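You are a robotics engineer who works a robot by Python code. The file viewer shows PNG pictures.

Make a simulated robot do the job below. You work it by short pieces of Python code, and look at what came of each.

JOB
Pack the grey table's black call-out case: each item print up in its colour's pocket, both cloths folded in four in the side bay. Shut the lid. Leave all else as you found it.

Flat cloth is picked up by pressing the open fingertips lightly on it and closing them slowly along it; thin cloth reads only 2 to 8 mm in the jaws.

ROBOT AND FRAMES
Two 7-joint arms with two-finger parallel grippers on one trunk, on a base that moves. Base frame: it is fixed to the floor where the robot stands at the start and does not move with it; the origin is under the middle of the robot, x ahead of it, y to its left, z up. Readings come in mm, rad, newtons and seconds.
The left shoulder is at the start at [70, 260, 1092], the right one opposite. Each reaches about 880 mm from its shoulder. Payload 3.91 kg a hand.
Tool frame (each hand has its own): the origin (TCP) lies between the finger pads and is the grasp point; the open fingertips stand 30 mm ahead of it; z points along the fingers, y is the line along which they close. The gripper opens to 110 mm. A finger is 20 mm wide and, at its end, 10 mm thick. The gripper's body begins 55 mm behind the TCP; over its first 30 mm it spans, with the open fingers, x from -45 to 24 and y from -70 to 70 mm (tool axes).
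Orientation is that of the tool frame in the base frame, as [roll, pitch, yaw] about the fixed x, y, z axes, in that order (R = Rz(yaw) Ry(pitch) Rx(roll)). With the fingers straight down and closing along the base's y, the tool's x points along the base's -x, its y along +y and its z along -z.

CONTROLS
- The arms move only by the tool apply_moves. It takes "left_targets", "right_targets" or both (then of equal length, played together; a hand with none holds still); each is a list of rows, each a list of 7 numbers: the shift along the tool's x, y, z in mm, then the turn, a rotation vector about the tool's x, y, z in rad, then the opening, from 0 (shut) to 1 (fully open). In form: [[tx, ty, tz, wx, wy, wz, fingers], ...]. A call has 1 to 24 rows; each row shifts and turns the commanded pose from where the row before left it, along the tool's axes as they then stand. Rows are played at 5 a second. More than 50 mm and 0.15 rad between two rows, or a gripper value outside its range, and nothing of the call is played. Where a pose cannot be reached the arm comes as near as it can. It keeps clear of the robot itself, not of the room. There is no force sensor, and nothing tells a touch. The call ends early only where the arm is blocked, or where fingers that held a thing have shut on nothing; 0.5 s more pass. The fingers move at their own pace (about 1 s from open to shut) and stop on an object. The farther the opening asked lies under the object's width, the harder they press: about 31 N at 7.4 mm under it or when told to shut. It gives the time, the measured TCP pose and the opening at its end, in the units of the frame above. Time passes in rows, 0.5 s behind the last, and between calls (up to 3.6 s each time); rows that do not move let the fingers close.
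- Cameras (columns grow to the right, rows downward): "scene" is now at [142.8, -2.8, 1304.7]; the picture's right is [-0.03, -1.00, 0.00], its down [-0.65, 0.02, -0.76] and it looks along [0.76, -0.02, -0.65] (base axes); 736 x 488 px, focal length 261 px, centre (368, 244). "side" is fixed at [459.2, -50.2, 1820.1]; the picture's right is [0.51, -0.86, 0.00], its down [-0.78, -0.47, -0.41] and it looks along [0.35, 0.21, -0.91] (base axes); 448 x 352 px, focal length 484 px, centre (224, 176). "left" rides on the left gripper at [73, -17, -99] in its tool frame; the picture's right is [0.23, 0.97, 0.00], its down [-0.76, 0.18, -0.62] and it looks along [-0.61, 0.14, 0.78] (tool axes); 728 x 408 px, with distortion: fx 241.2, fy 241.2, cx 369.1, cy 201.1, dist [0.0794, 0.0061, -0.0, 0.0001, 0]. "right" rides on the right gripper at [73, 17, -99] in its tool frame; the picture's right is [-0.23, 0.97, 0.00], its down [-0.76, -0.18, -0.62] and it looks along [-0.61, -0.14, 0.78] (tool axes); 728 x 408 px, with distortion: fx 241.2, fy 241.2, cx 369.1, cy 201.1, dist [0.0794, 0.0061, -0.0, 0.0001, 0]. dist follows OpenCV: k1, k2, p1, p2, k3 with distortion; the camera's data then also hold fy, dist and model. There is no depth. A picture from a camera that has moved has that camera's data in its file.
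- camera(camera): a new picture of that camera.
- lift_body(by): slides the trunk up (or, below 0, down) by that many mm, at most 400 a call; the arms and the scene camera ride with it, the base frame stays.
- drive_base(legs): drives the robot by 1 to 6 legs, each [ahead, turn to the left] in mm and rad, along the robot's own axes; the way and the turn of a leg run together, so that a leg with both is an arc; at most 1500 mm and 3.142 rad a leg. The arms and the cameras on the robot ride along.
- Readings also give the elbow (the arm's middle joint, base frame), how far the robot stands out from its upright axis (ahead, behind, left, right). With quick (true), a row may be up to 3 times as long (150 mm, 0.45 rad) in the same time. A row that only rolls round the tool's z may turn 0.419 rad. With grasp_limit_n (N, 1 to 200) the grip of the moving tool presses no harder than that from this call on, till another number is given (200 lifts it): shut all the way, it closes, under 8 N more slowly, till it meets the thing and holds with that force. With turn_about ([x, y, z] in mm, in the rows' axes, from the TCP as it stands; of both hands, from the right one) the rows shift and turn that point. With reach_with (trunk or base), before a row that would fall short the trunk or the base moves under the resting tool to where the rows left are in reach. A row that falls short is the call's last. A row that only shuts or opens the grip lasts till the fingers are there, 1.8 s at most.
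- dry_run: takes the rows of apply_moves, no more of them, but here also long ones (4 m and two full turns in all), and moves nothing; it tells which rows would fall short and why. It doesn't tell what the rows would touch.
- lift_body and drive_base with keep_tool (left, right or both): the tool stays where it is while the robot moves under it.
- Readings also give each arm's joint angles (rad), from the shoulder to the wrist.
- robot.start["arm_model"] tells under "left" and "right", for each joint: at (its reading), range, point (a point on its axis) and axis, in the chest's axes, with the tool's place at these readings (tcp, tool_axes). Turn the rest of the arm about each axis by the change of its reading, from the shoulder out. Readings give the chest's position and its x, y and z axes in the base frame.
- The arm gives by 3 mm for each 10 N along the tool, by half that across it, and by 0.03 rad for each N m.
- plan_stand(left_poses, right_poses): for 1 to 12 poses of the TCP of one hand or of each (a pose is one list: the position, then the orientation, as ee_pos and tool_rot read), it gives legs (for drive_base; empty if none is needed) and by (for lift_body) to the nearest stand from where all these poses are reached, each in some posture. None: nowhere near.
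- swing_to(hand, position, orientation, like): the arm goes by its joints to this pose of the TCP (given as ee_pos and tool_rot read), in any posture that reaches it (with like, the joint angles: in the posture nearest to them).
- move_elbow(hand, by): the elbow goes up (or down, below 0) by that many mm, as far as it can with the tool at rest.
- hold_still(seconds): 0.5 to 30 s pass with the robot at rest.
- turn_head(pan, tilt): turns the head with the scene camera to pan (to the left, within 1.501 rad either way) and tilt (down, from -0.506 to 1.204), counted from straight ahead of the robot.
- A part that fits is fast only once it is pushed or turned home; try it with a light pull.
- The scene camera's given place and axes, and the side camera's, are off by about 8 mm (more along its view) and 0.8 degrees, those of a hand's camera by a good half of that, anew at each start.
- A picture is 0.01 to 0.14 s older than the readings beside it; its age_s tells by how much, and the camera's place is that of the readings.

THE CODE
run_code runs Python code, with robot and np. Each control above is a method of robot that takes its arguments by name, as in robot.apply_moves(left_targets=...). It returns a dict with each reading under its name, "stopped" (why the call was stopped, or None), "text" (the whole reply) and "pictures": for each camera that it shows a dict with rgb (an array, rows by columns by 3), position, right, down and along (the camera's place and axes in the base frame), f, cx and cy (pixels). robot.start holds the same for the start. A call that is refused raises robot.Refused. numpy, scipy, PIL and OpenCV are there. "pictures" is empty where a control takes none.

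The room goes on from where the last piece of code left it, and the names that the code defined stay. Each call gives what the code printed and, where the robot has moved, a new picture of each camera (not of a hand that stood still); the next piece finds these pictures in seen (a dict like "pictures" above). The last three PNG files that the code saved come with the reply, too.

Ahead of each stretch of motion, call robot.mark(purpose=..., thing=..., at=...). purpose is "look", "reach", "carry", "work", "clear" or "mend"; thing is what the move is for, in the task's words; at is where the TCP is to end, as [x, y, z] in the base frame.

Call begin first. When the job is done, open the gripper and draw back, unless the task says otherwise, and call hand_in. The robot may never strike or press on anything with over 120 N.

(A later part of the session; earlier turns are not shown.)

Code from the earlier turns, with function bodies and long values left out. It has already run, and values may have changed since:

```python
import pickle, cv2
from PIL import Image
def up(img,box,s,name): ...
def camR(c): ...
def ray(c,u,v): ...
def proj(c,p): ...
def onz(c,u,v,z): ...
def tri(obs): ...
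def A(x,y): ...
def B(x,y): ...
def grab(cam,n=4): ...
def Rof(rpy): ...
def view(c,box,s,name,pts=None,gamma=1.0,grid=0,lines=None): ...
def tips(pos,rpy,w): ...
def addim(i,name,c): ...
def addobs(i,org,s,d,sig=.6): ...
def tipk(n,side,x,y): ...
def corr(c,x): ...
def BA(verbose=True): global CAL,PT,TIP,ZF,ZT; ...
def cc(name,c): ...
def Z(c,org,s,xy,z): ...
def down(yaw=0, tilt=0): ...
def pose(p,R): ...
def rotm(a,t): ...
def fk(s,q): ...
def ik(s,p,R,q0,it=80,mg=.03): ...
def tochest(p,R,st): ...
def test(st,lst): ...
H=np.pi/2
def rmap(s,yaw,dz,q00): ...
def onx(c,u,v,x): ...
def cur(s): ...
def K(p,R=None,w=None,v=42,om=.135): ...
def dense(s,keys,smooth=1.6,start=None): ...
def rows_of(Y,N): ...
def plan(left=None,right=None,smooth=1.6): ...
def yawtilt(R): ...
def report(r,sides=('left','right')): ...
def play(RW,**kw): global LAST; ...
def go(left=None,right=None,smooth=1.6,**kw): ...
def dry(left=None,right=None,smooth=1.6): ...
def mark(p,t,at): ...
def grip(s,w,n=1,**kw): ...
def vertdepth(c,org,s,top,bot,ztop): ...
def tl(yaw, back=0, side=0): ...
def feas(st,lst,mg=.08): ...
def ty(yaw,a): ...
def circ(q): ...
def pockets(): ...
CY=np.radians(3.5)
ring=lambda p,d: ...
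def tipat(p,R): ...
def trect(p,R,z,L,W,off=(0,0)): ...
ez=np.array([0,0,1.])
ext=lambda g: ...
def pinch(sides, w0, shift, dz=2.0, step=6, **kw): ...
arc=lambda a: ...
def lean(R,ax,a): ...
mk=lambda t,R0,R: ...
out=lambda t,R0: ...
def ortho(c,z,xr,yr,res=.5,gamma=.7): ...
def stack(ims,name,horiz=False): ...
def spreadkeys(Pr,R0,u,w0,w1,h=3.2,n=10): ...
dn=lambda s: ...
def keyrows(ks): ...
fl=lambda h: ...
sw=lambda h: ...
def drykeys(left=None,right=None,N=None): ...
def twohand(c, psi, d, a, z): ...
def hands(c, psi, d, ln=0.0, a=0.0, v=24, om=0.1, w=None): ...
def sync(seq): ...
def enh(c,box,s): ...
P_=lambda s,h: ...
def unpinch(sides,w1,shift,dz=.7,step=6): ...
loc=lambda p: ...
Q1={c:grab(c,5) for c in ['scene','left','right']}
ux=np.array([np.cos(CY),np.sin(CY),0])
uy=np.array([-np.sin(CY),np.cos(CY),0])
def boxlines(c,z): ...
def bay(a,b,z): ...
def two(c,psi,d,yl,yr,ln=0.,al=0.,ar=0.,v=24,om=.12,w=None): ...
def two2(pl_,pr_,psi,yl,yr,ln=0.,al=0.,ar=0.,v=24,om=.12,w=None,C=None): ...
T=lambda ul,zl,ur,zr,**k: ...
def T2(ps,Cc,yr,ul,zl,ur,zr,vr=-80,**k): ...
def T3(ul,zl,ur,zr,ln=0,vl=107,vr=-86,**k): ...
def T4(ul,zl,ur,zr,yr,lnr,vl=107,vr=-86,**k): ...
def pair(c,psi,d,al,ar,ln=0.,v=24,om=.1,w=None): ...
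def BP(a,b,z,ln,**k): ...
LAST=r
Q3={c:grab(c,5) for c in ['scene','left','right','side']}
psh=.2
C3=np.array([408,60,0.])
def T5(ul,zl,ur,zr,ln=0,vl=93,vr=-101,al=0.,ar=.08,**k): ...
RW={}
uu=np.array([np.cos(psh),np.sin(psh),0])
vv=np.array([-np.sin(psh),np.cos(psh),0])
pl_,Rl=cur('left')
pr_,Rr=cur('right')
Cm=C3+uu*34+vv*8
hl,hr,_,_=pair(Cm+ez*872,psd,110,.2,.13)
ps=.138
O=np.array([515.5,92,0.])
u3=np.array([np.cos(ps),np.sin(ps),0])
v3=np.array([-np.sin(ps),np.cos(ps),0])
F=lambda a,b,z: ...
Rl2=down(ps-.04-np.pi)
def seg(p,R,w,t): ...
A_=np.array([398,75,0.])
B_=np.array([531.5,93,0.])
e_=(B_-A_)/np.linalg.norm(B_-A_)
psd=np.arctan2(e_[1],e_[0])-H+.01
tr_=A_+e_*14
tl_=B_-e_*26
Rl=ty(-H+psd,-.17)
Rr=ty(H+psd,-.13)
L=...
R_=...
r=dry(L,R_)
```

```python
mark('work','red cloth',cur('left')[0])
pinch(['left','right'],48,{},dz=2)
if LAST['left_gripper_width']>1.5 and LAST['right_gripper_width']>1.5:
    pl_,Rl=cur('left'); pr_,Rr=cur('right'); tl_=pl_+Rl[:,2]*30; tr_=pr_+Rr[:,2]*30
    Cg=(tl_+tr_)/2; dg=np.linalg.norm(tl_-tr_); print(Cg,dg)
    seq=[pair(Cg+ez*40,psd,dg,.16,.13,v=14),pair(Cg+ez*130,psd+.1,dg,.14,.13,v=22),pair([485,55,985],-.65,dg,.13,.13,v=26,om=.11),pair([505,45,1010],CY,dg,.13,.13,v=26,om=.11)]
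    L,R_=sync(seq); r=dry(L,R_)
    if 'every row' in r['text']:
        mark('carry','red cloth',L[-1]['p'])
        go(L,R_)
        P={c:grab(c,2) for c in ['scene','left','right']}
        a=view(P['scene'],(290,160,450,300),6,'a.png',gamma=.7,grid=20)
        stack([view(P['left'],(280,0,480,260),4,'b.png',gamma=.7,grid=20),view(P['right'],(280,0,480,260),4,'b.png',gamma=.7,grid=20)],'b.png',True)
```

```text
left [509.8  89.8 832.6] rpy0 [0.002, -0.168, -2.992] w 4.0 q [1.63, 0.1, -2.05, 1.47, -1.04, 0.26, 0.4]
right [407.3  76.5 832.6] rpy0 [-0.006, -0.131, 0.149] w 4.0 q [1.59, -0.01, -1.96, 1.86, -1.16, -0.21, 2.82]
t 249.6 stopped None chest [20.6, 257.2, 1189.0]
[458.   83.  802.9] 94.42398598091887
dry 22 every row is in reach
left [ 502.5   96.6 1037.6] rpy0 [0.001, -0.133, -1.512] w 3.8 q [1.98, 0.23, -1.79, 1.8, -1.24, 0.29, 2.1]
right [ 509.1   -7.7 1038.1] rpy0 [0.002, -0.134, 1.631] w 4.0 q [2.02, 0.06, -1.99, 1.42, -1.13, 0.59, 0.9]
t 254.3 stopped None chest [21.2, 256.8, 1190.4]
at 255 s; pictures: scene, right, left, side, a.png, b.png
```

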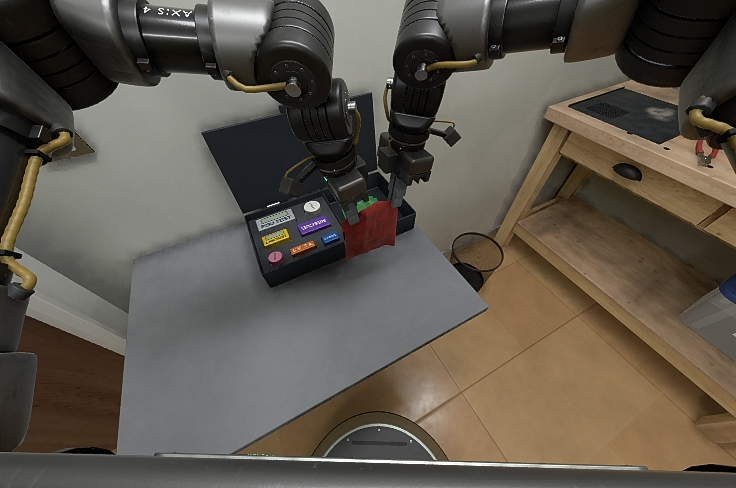

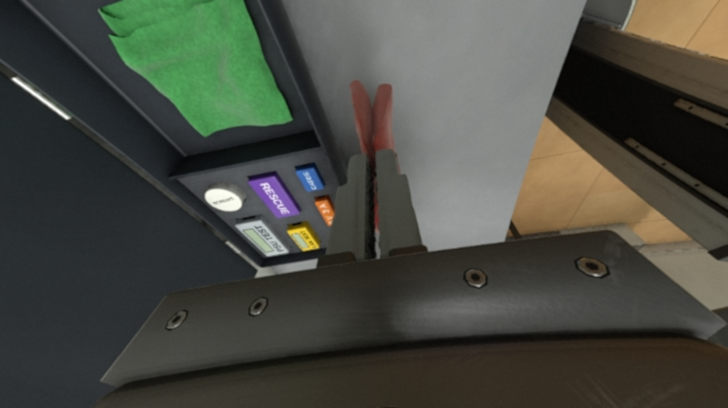

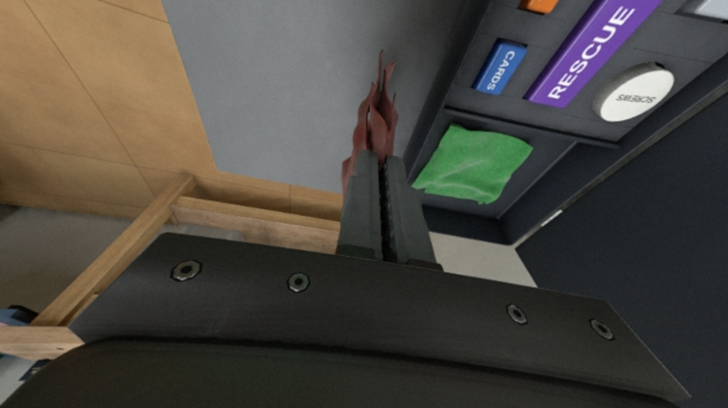

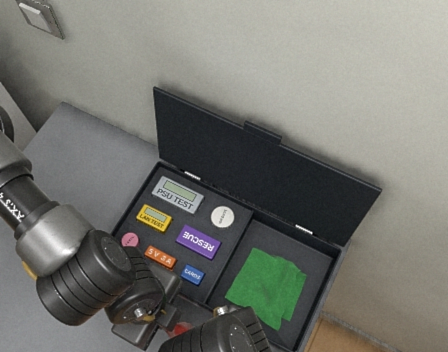

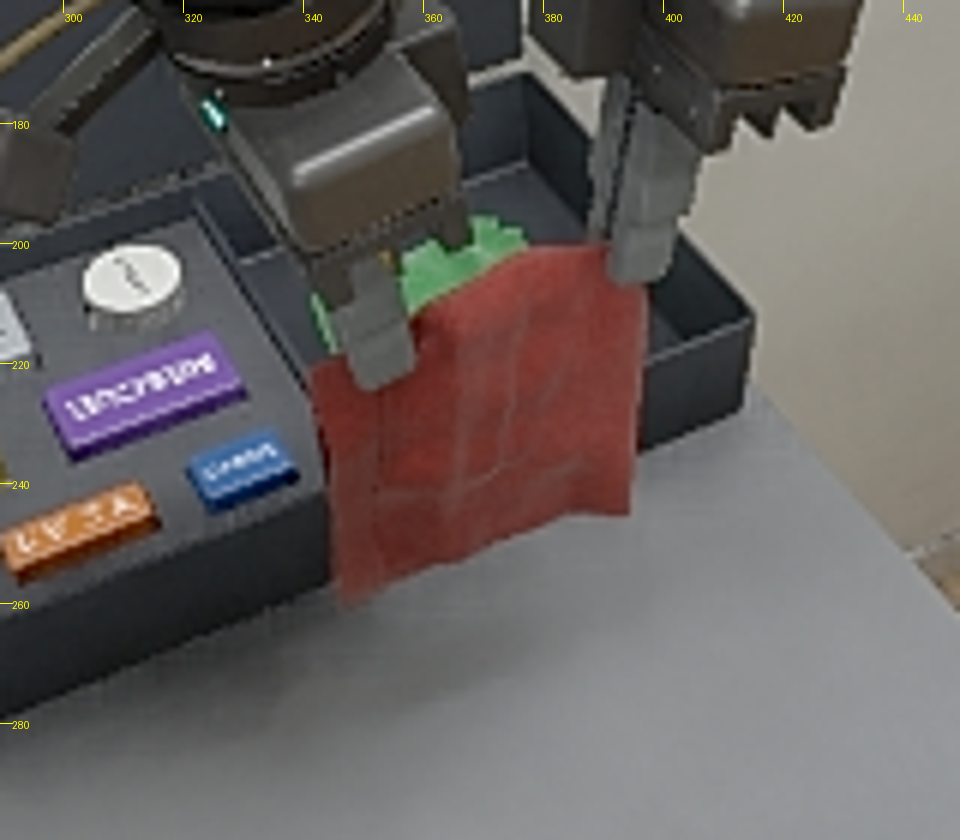

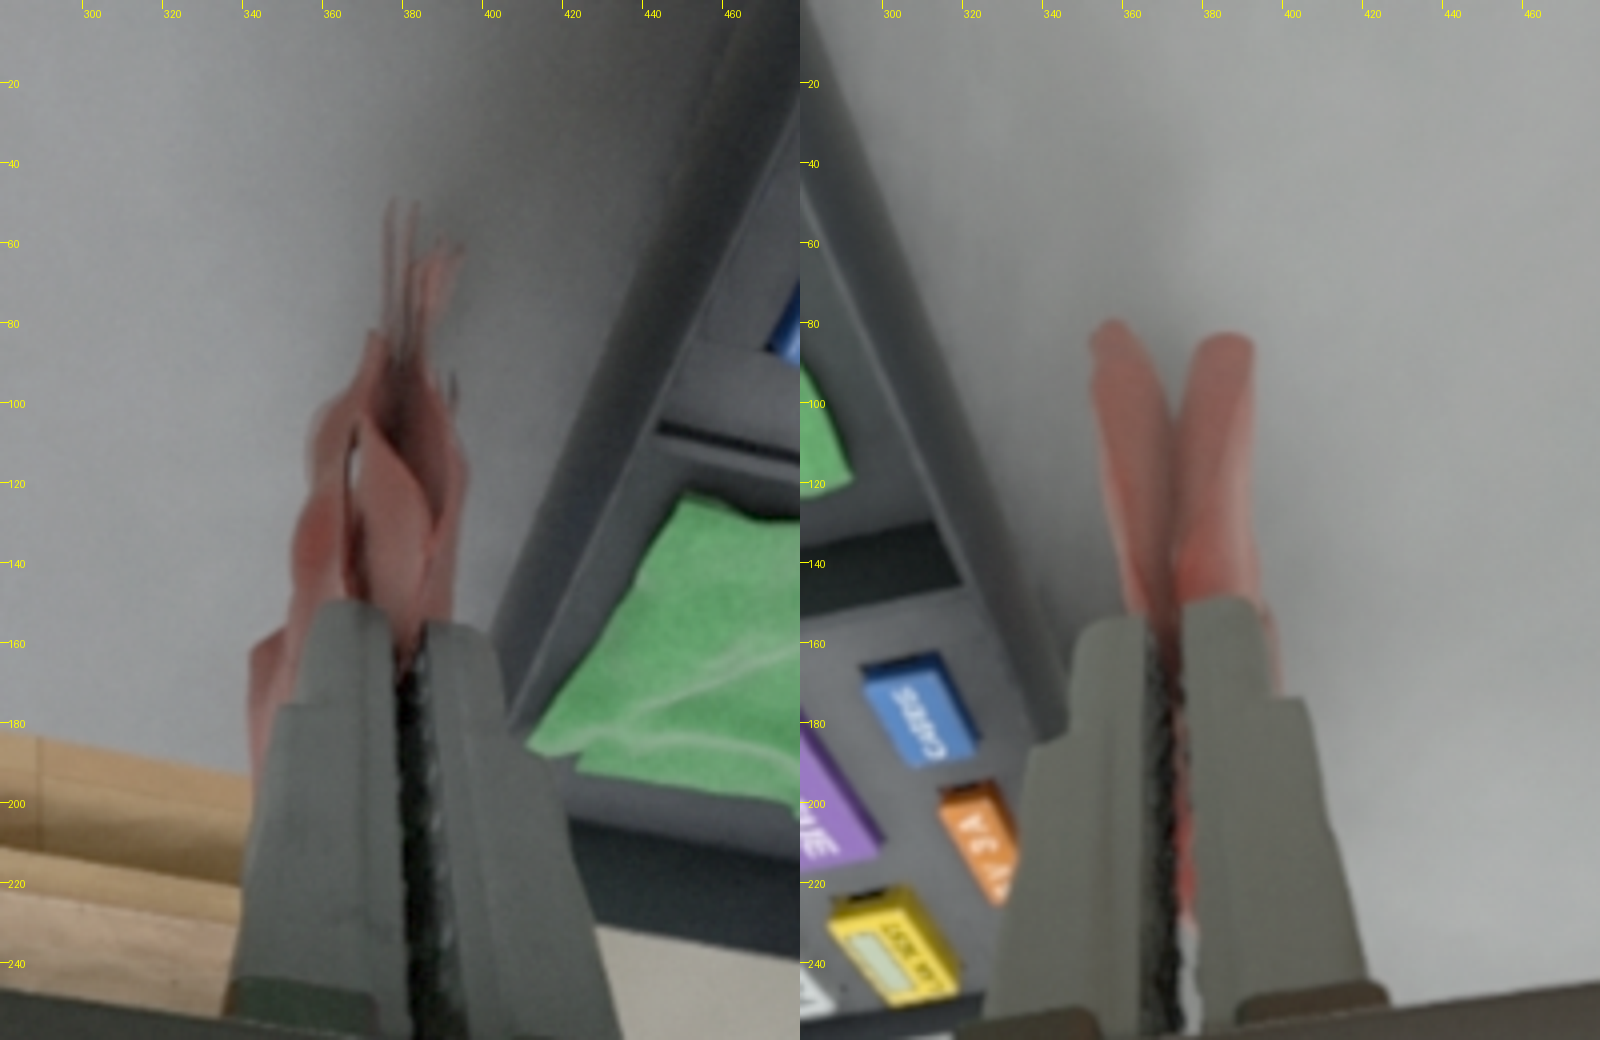

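```python
mark('carry','red cloth',[640,35,1038])
r=robot.drive_base(legs=[[150,0]]); LAST=r; report(r)
seq=[BP(10,-3,990,-.15,v=32),BP(56,-3,958,-.3,v=24),BP(57,-3,932,-.3,v=14),BP(26,-3,906,-.3,v=14),BP(-36,-3,843,-.32,v=16),BP(-53,-3,832,-.35,v=10)]
L,R_=sync(seq); r=dry(L,R_)
if 'every row' in r['text']:
    mark('carry','red cloth',L[-1]['p'])
    go(L,R_)
    P={c:grab(c,3) for c in ['scene','left','right','side']}
    stack([ortho(cc(c,P[c]),824,(570,820),(-130,100),res=.4) for c in ('left','right','side')],'a.png',True)
```

```text
left [ 639.6   32.5 1038. ] rpy0 [0.0, -0.133, -1.514] w 3.8 q [1.98, 0.23, -1.79, 1.8, -1.24, 0.29, 2.1]
right [ 646.4  -71.9 1038.7] rpy0 [-0.0, -0.134, 1.629] w 4.0 q [2.02, 0.06, -1.99, 1.42, -1.13, 0.59, 0.91]
t 257.6 stopped None chest [158.1, 192.6, 1190.5]
dry 19 every row is in reach
left [629.5  25.7 859.6] rpy0 [0.351, -0.122, -1.554] w 3.8 q [1.69, 0.0, -2.05, 1.86, -1.23, -0.35, 2.32]
right [635.9 -76.  859. ] rpy0 [-0.351, -0.124, 1.681] w 4.0 q [1.68, 0.22, -2.08, 1.73, -0.78, -0.18, 0.94]
t 262.1 stopped None chest [159.1, 192.1, 1191.5]
at 262 s; pictures: scene, right, left, side, a.png
```

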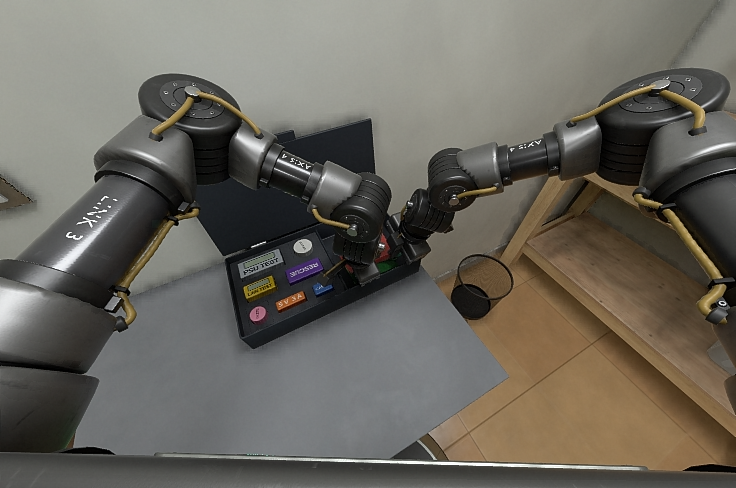

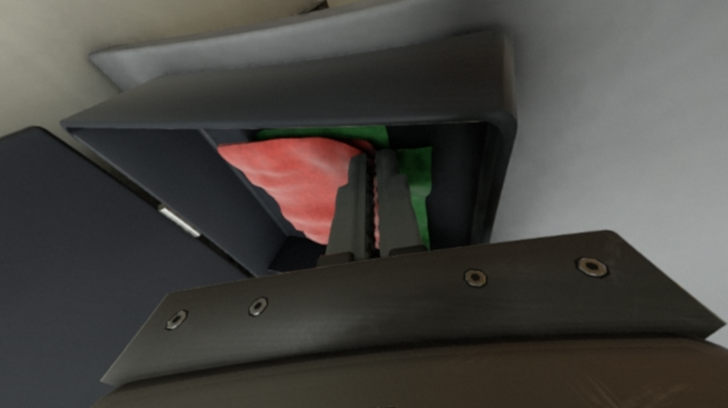

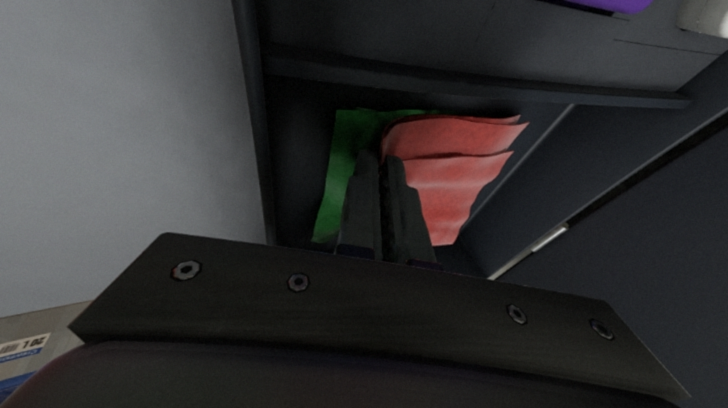

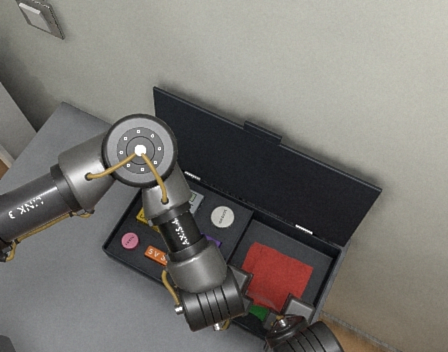

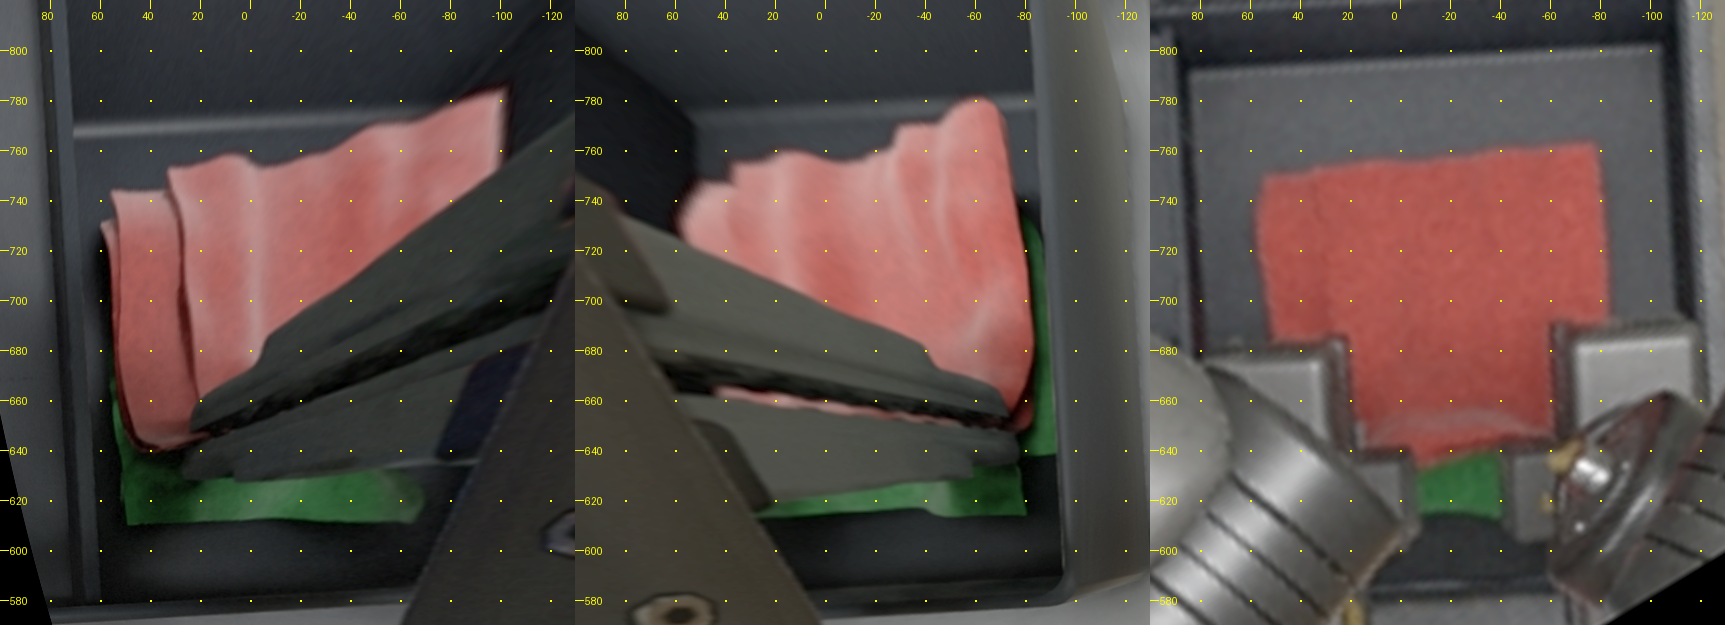

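```python
mark('clear','red cloth',[560,60,1000])
grip(['left','right'],24)
a=BP(-66,-3,868,-.35,v=14); 
Rl=lean(down(-H+CY),uy,-.7); Rr=lean(ty(H+CY-.2,-.1),uy,-.45)
L=[K(a[0]['p'],a[0]['R'],24,v=14),K(tipat([625,45,925],a[0]['R']),None,30,v=22),K(tipat([690,95,1075],Rl),Rl,44,v=30,om=.1)]
R_=[K(a[1]['p'],a[1]['R'],24,v=14),K(tipat([615,-85,920],a[1]['R']),None,30,v=21),K(tipat([515,-125,945],Rr),Rr,30,v=20,om=.1)]
r=dry(L,R_)
if 'every row' in r['text']:
    go(L,R_)
    P={c:grab(c,5) for c in ['scene','left','right','side']}
    stack([ortho(cc(c,P[c]),824,(570,820),(-130,100),res=.4) for c in ('scene','right','side')],'a.png',True)
    view(P['right'],(60,0,380,260),4,'b.png',gamma=.7)
```

```text
left [629.6  25.5 859.6] rpy0 [0.351, -0.122, -1.554] w 23.8 q [1.69, 0.0, -2.05, 1.85, -1.23, -0.35, 2.32]
right [636.1 -76.2 859.5] rpy0 [-0.351, -0.124, 1.681] w 23.9 q [1.68, 0.22, -2.07, 1.73, -0.78, -0.18, 0.94]
t 262.9 stopped None chest [159.1, 192.0, 1191.5]
dry 13 every row is in reach
left [ 670.4   93.9 1098.5] rpy0 [0.7, -0.002, -1.508] w 43.7 q [2.4, -0.03, -2.14, 2.14, -1.26, 0.02, 2.48]
right [ 500.5 -128.1  971.3] rpy0 [-0.453, -0.176, 1.494] w 29.9 q [1.96, 0.56, -2.04, 2.4, -0.91, -0.37, 1.41]
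t 266.0 stopped None chest [159.0, 191.7, 1190.6]
at 266 s; pictures: scene, right, left, side, a.png, b.png
```

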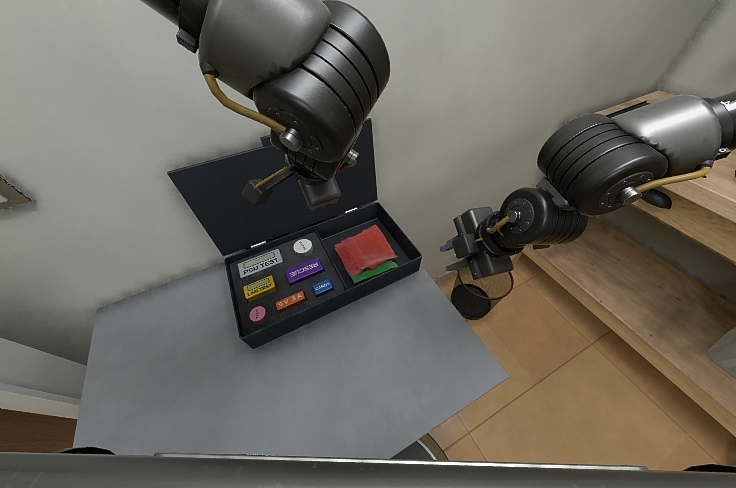

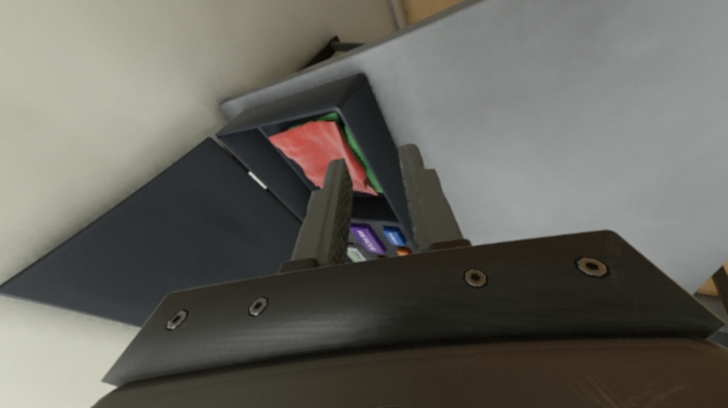

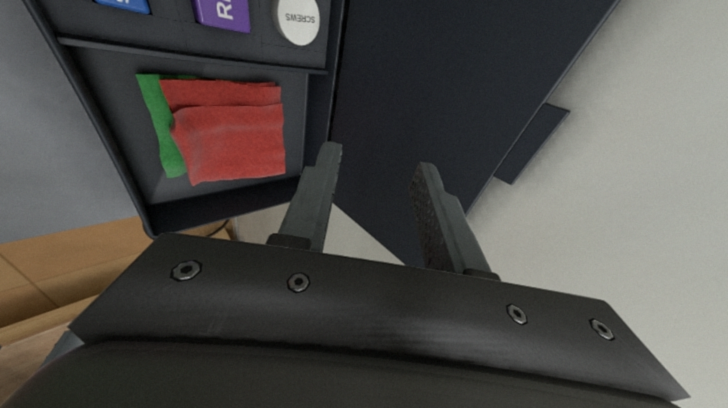

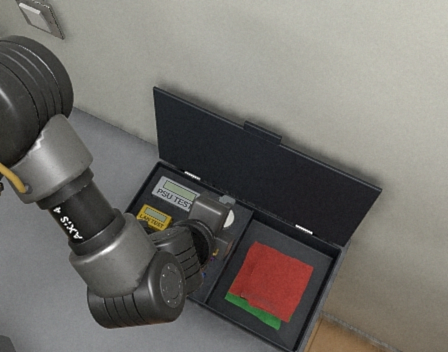

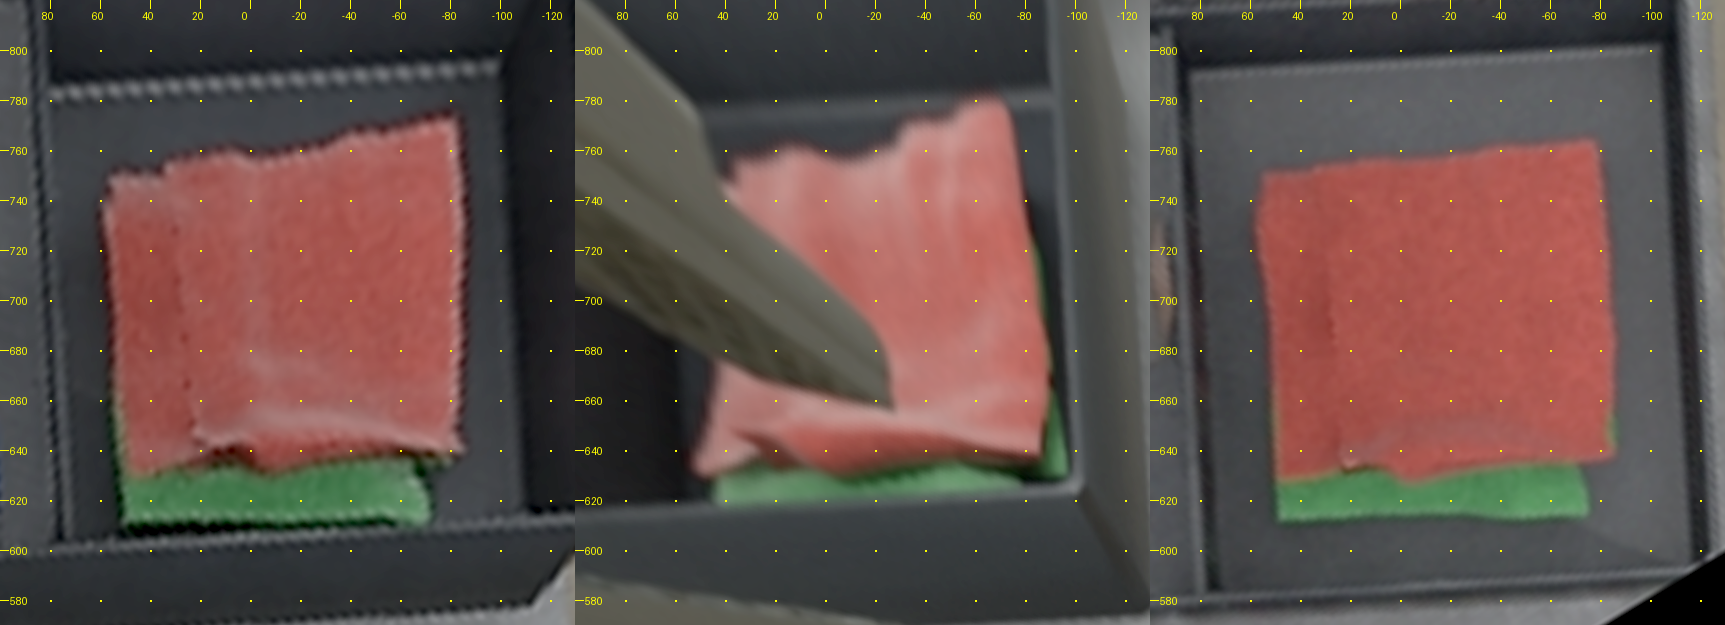

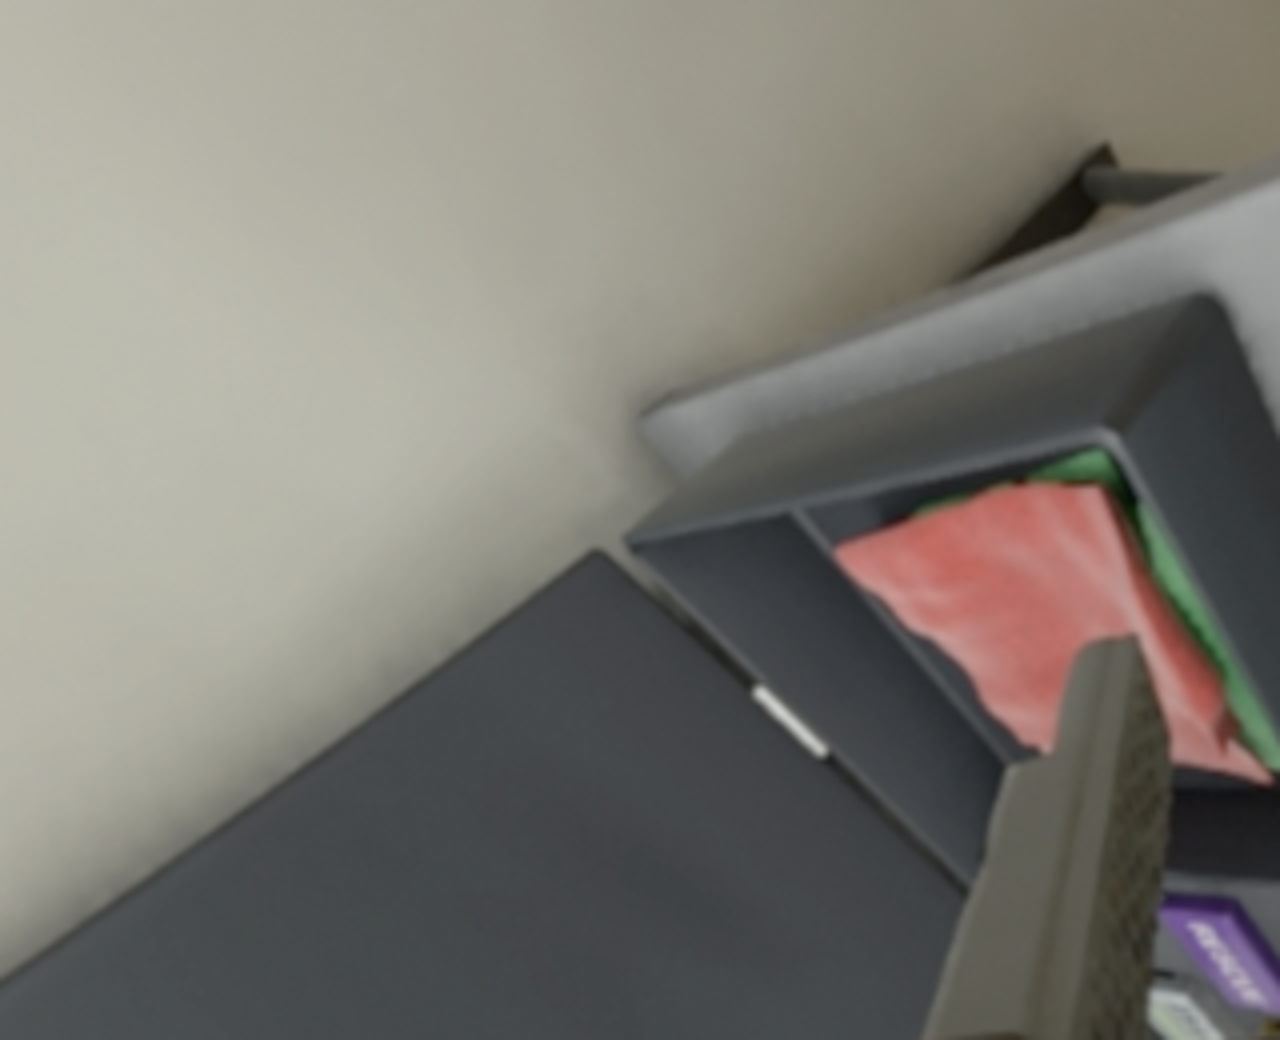

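```python
stack([view(P['left'],(470,80,600,210),6,'a.png',gamma=.6,grid=20),view(P['side'],(225,105,305,160),10,'a.png',gamma=.6,grid=20)],'a.png',True)
stack([view(P['side'],(0,0,100,120),6,'b.png',gamma=.8,grid=20),view(Q3['scene'],(0,100,110,180),7,'b.png',gamma=.8,grid=20)],'b.png',True)
view(P['left'],(40,0,360,250),4,'c.png',gamma=.7,grid=20)
```

```text
at 266 s; pictures: a.png, b.png, c.png
```

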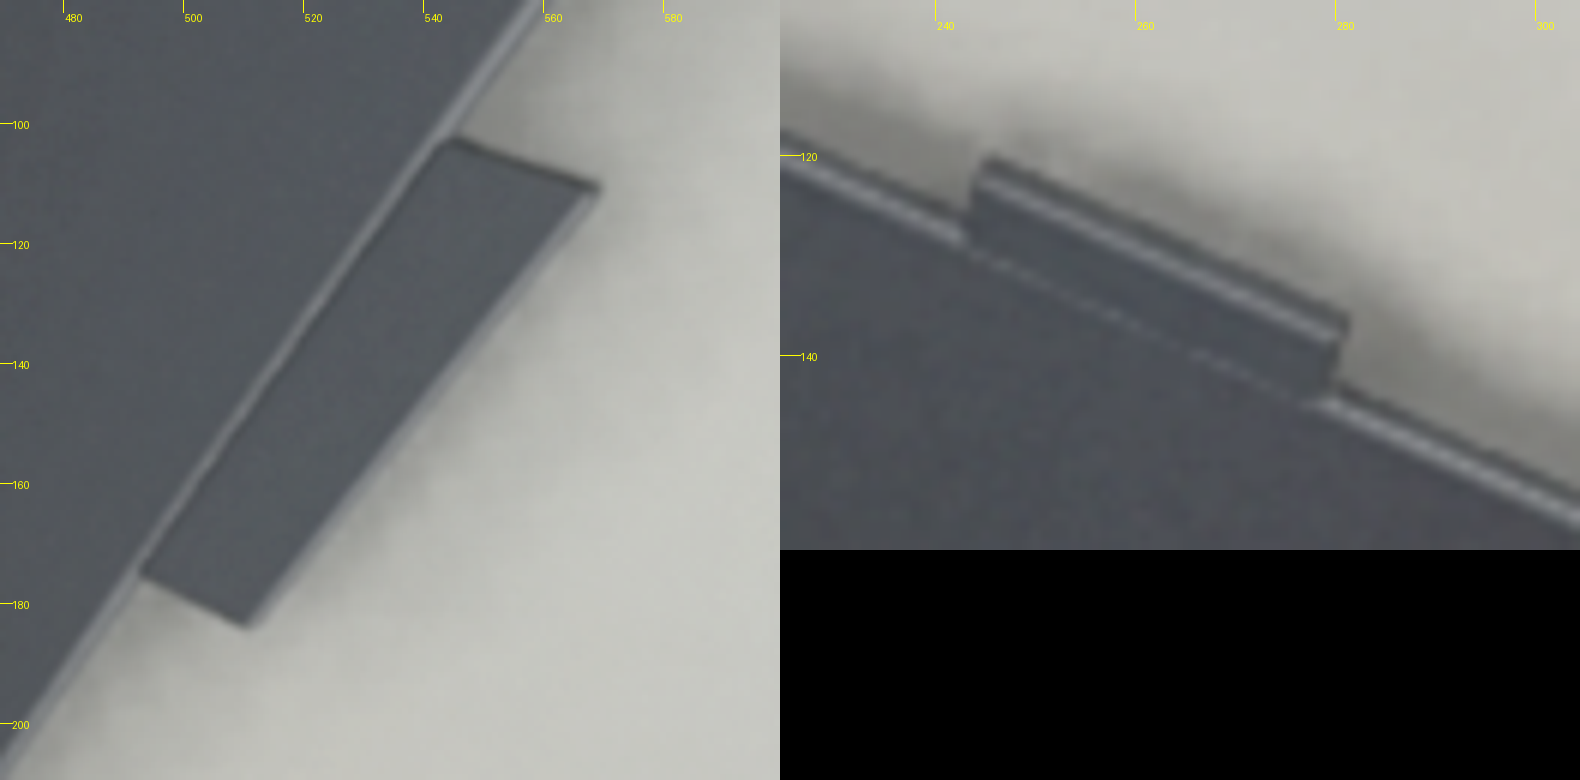

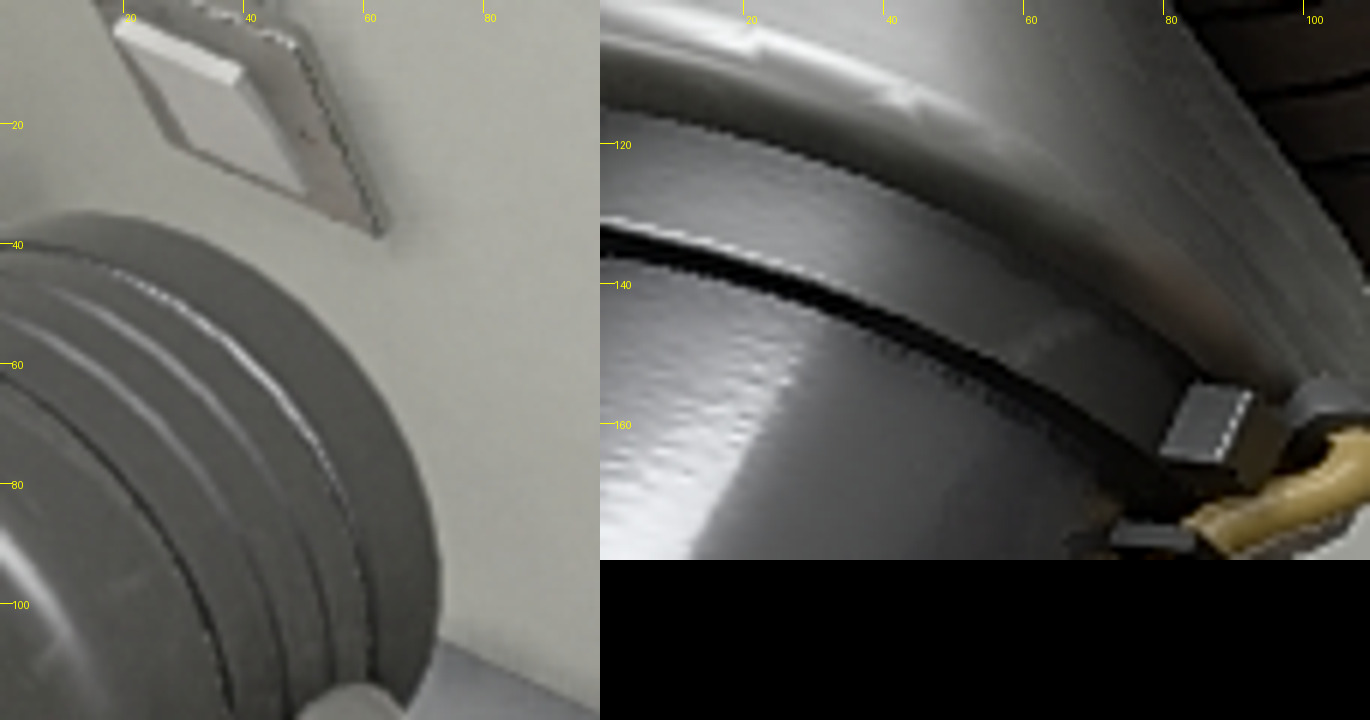

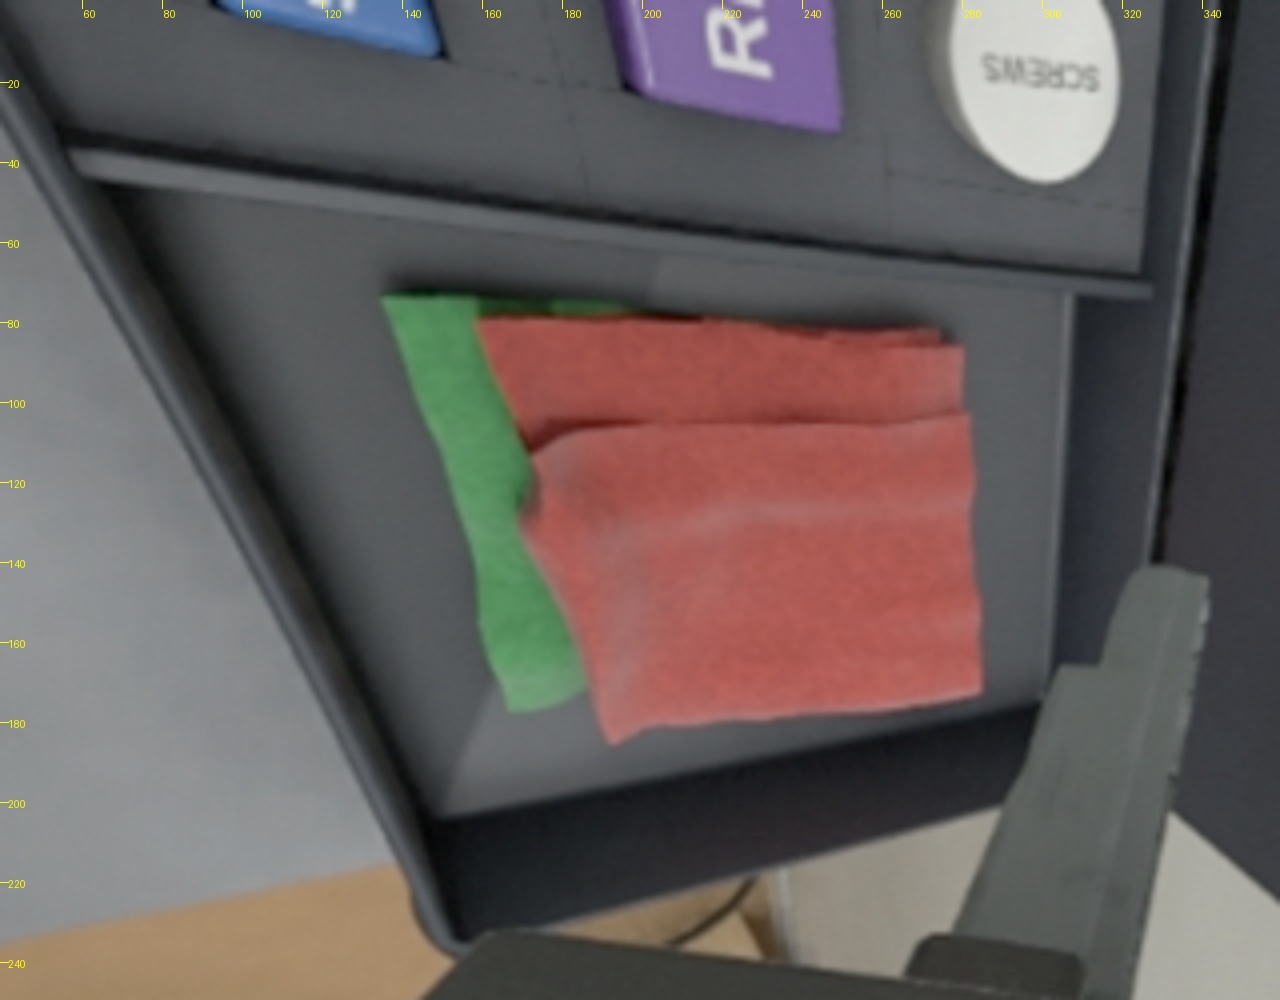

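```python
Lc=cc('left',P['left']); Sd=cc('side',P['side']); S=cc('scene',P['scene']); Rc_=cc('right',P['right'])
TT={}
for nm,obs in dict(tl=[(Lc,566,112),(Sd,244.3,122.8)],tr=[(Lc,510,183.5),(Sd,279.7,138.8)],bl=[(Lc,543,104),(Sd,243,128.5)],br=[(Lc,493,175),(Sd,278.5,145)],back=[(Lc,569.5,110.5),(Sd,245.5,120)]).items():
    p,e=tri(obs); TT[nm]=p; print(nm,p,e,'u',(p-[793.6,239,0])@ux)
stack([view(P['scene'],(0,165,60,225),10,'a.png',gamma=.8,grid=10),view(Q1['scene'],(20,135,90,195),10,'a.png',gamma=.8,grid=10),view(P['scene'],(420,230,520,300),8,'a.png',gamma=.8,grid=10)],'a.png',True)
print('table corner',onz(Rc_,60+640/4-.5,413/4-.5,803),onz(Sd,62.5,101.7,803))
```

```text
tl [ 837.   141.9 1113.1] [array([ 0.3, -0.2]), array([0.1, 0.1])] u 37.35133662730434
tr [ 840.5   75.1 1113.1] [array([ 0.4, -0.2]), array([0.1, 0.2])] u 36.786881694653175
bl [ 834.4  142.2 1097. ] [array([ 0.6, -0.5]), array([0.2, 0.2])] u 34.834484172365386
br [ 837.9   74.4 1096.7] [array([ 0., -0.]), array([0., 0.])] u 34.14012995284423
back [ 842.8  143.  1113.2] [array([ 0.1, -0.1]), array([0. , 0.1])] u 43.22629546209956
table corner [ 857.  -126.4  803. ] [821.2 650.2 803. ]
at 266 s; pictures: none, as the robot has not moved
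```

```python
ims=[view(P['scene'],(0,165,60,225),10,'t1.png',gamma=.8,grid=10),view(Q1['scene'],(20,135,90,195),10,'t1.png',gamma=.8,grid=10),view(P['scene'],(420,230,520,300),8,'t1.png',gamma=.8,grid=10)]
stack(ims,'wall.png',True)
```

```text
at 266 s; pictures: t1.png
```

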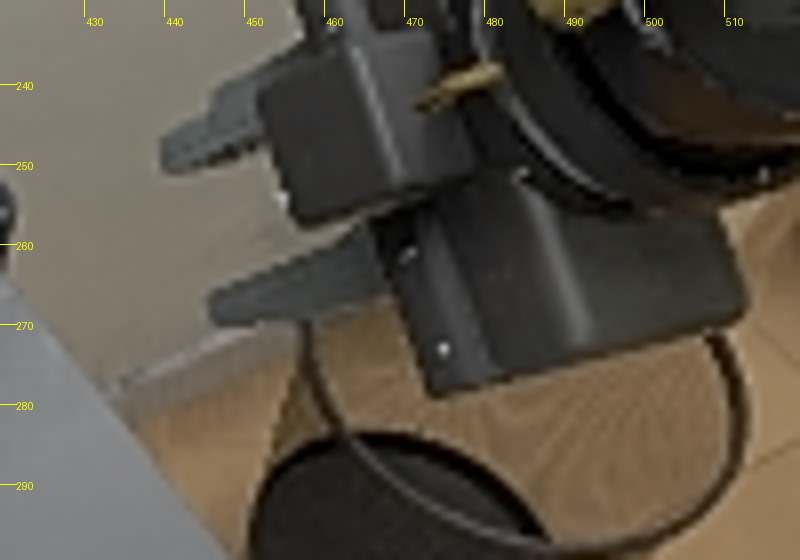

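```python
import os; print(os.getcwd(), [f for f in os.listdir('.') if f.endswith('.png')][:40])
ims=[view(P['scene'],(0,165,60,225),10,'w1.png',gamma=.8,grid=10),view(Q1['scene'],(20,135,90,195),10,'w2.png',gamma=.8,grid=10)]
```

```text
/workdir/runs/start0 ['wall.png', 't.png', 'a.png', 'c.png', 't1.png', 'b.png']
at 266 s; pictures: w1.png, w2.png
```

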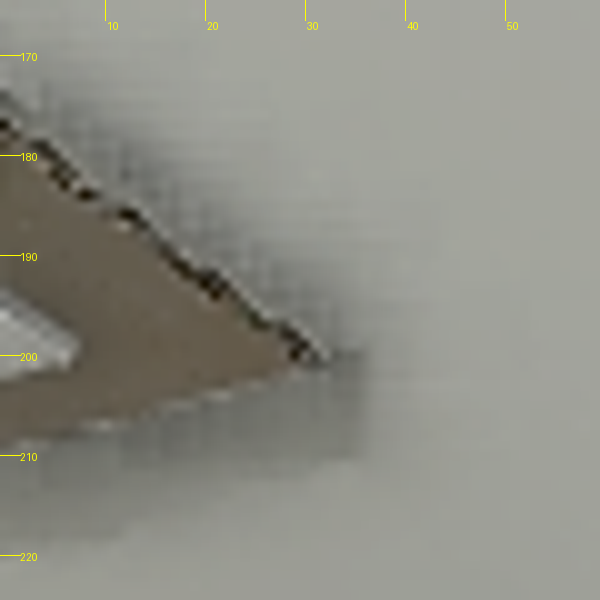

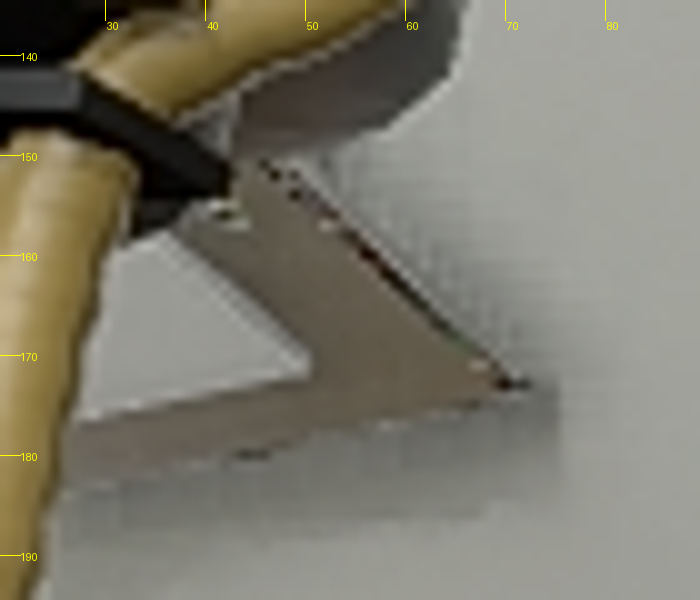

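```python
S1=cc('scene',Q1['scene'])
p,e=tri([(S,32,200.5),(S1,72,173),(Sd,64,38)]); print('plate',p,e,(p-[793.6,239,0])@ux)
for uv in [(436,282.5),(447,277),(455,273)]:
    q=onz(S,*uv,0); print('skirting foot',q,(q-[793.6,239,0])@ux)
for q in ([857,-126.4,803],[821.2,650.2,803]): print((np.array(q)-[793.6,239,0])@ux)
```

```text
plate [ 827.7  532.7 1102.4] [array([-0. , -0.3]), array([-0.1,  0.2]), array([0.1, 0.1])] 51.925832412852564
skirting foot [ 893.9 -538.     0. ] 52.65687385928936
skirting foot [ 898.8 -620.7    0. ] 52.542484146495504
skirting foot [ 902.5 -682.4    0. ] 52.45721754163735
40.97460987390964
52.6516798931767
at 266 s; pictures: none, as the robot has not moved
```

```python
from scipy.ndimage import gaussian_filter
def grabf(cam,n):
    acc=0
    for i in range(n):
        c=robot.camera(camera=cam)['pictures'][cam]; acc=acc+c['rgb'].astype(np.float32)
    c=dict(c); c['g']=(acc/n).mean(2).astype(np.float32); return cc(cam,c)
W={c:grabf(c,25) for c in ('left','side','scene','right')}
Hg=np.array([793.6,239,0.])
def warp(c,u0,vr,zr,res=2):
    V,Zz=np.meshgrid(np.arange(vr[1],vr[0],-res),np.arange(zr[1],zr[0],-res))
    pts=Hg+ux*u0+V.ravel()[:,None]*uy+Zz.ravel()[:,None]*ez
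    uv=proj(c,pts).astype(np.float32).reshape(*V.shape,2)
    return cv2.remap(c['g'],uv[...,0],uv[...,1],cv2.INTER_LINEAR,borderValue=float('nan'))
def hp(a):
    a=np.log(np.nan_to_num(a,nan=np.nanmean(a))); return gaussian_filter(a,2)-gaussian_filter(a,12)
vr,zr=(-330,-30),(1150,1300)
ims=[]
for c in ('left','side','scene'):
    h=hp(warp(W[c],57,vr,zr)); ims.append(Image.fromarray(np.clip(128+h*9000,0,255).astype(np.uint8)).resize((600,300)).convert('RGB'))
stack(ims,'w3.png',True)
for u0 in range(36,90,4):
    a=hp(warp(W['left'],u0,vr,zr))[10:-10,10:-10]; b=hp(warp(W['side'],u0,vr,zr))[10:-10,10:-10]
    print(u0,round(float(np.corrcoef(a.ravel(),b.ravel())[0,1]),3),end='; ')
```

```text
code128:15: RuntimeWarning: divide by zero encountered in log
  a=np.log(np.nan_to_num(a,nan=np.nanmean(a))); return gaussian_filter(a,2)-gaussian_filter(a,12)
code128:15: RuntimeWarning: invalid value encountered in subtract
  a=np.log(np.nan_to_num(a,nan=np.nanmean(a))); return gaussian_filter(a,2)-gaussian_filter(a,12)
code128:19: RuntimeWarning: invalid value encountered in cast
  h=hp(warp(W[c],57,vr,zr)); ims.append(Image.fromarray(np.clip(128+h*9000,0,255).astype(np.uint8)).resize((600,300)).convert('RGB'))
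36 0.131; 40 0.056; 44 -0.041; 48 -0.106; 52 -0.117; 56 -0.086; 60 -0.047; 64 -0.012; 68 -0.003; 72 -0.031; 76 -0.056; 80 -0.082; 84 -0.125; 88 -0.174;
at 266 s; pictures: w3.png
```

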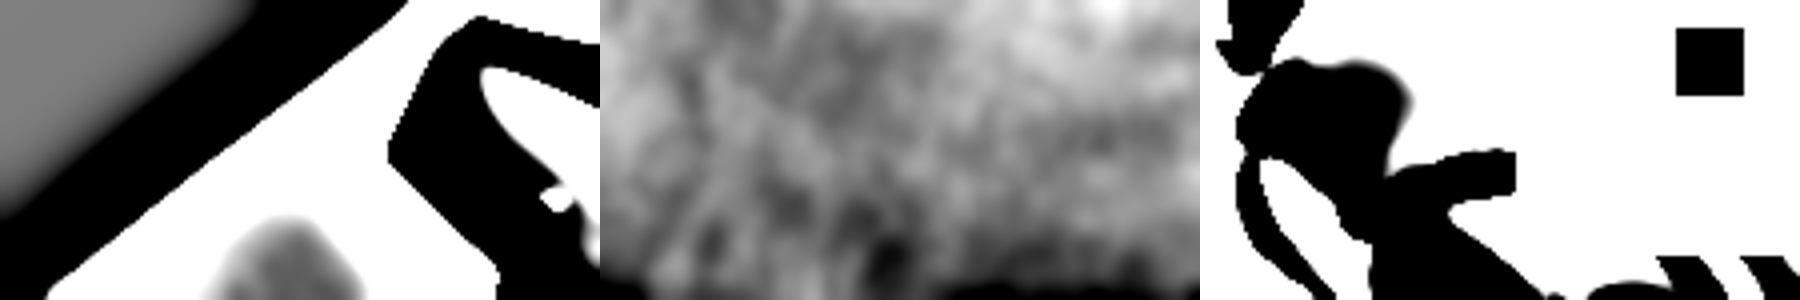

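```python
def hp(a):
    a=np.log(np.clip(np.nan_to_num(a,nan=np.nanmean(a)),1,255)); return gaussian_filter(a,2)-gaussian_filter(a,7)
rows=[]
for pairc,vr,zr in ((('right','side'),(-560,-400),(900,1120)),(('scene','side'),(-560,-410),(980,1200)),(('scene','side'),(130,250),(880,1080)),(('left','side'),(-200,-110),(1135,1185))):
    ims=[]
    for c in pairc:
        h=hp(warp(W[c],57,vr,zr)); ims.append(Image.fromarray(np.clip(128+h*20000,0,255).astype(np.uint8)).resize((220,300)).convert('RGB'))
    rows+=ims
    out=[]
    for u0 in range(36,84,4):
        a=hp(warp(W[pairc[0]],u0,vr,zr))[6:-6,6:-6]; b=hp(warp(W[pairc[1]],u0,vr,zr))[6:-6,6:-6]
        out.append((u0,round(float(np.corrcoef(a.ravel(),b.ravel())[0,1]),2)))
    print(pairc,out)
stack(rows,'w4.png',True)
```

```text
('right', 'side') [(36, 0.07), (40, 0.03), (44, 0.04), (48, 0.1), (52, 0.14), (56, 0.15), (60, 0.11), (64, 0.06), (68, 0.03), (72, 0.02), (76, 0.01), (80, 0.02)]
('scene', 'side') [(36, 0.06), (40, 0.06), (44, 0.05), (48, 0.04), (52, 0.03), (56, -0.18), (60, -0.29), (64, -0.32), (68, -0.35), (72, -0.35), (76, -0.32), (80, -0.24)]
('scene', 'side') [(36, 0.25), (40, 0.42), (44, 0.57), (48, 0.72), (52, 0.84), (56, 0.88), (60, 0.86), (64, 0.81), (68, 0.78), (72, 0.33), (76, 0.01), (80, -0.0)]
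('left', 'side') [(36, -0.03), (40, 0.11), (44, 0.35), (48, 0.66), (52, 0.81), (56, 0.8), (60, 0.72), (64, 0.56), (68, 0.31), (72, 0.17), (76, 0.08), (80, 0.11)]
at 266 s; pictures: w4.png
```

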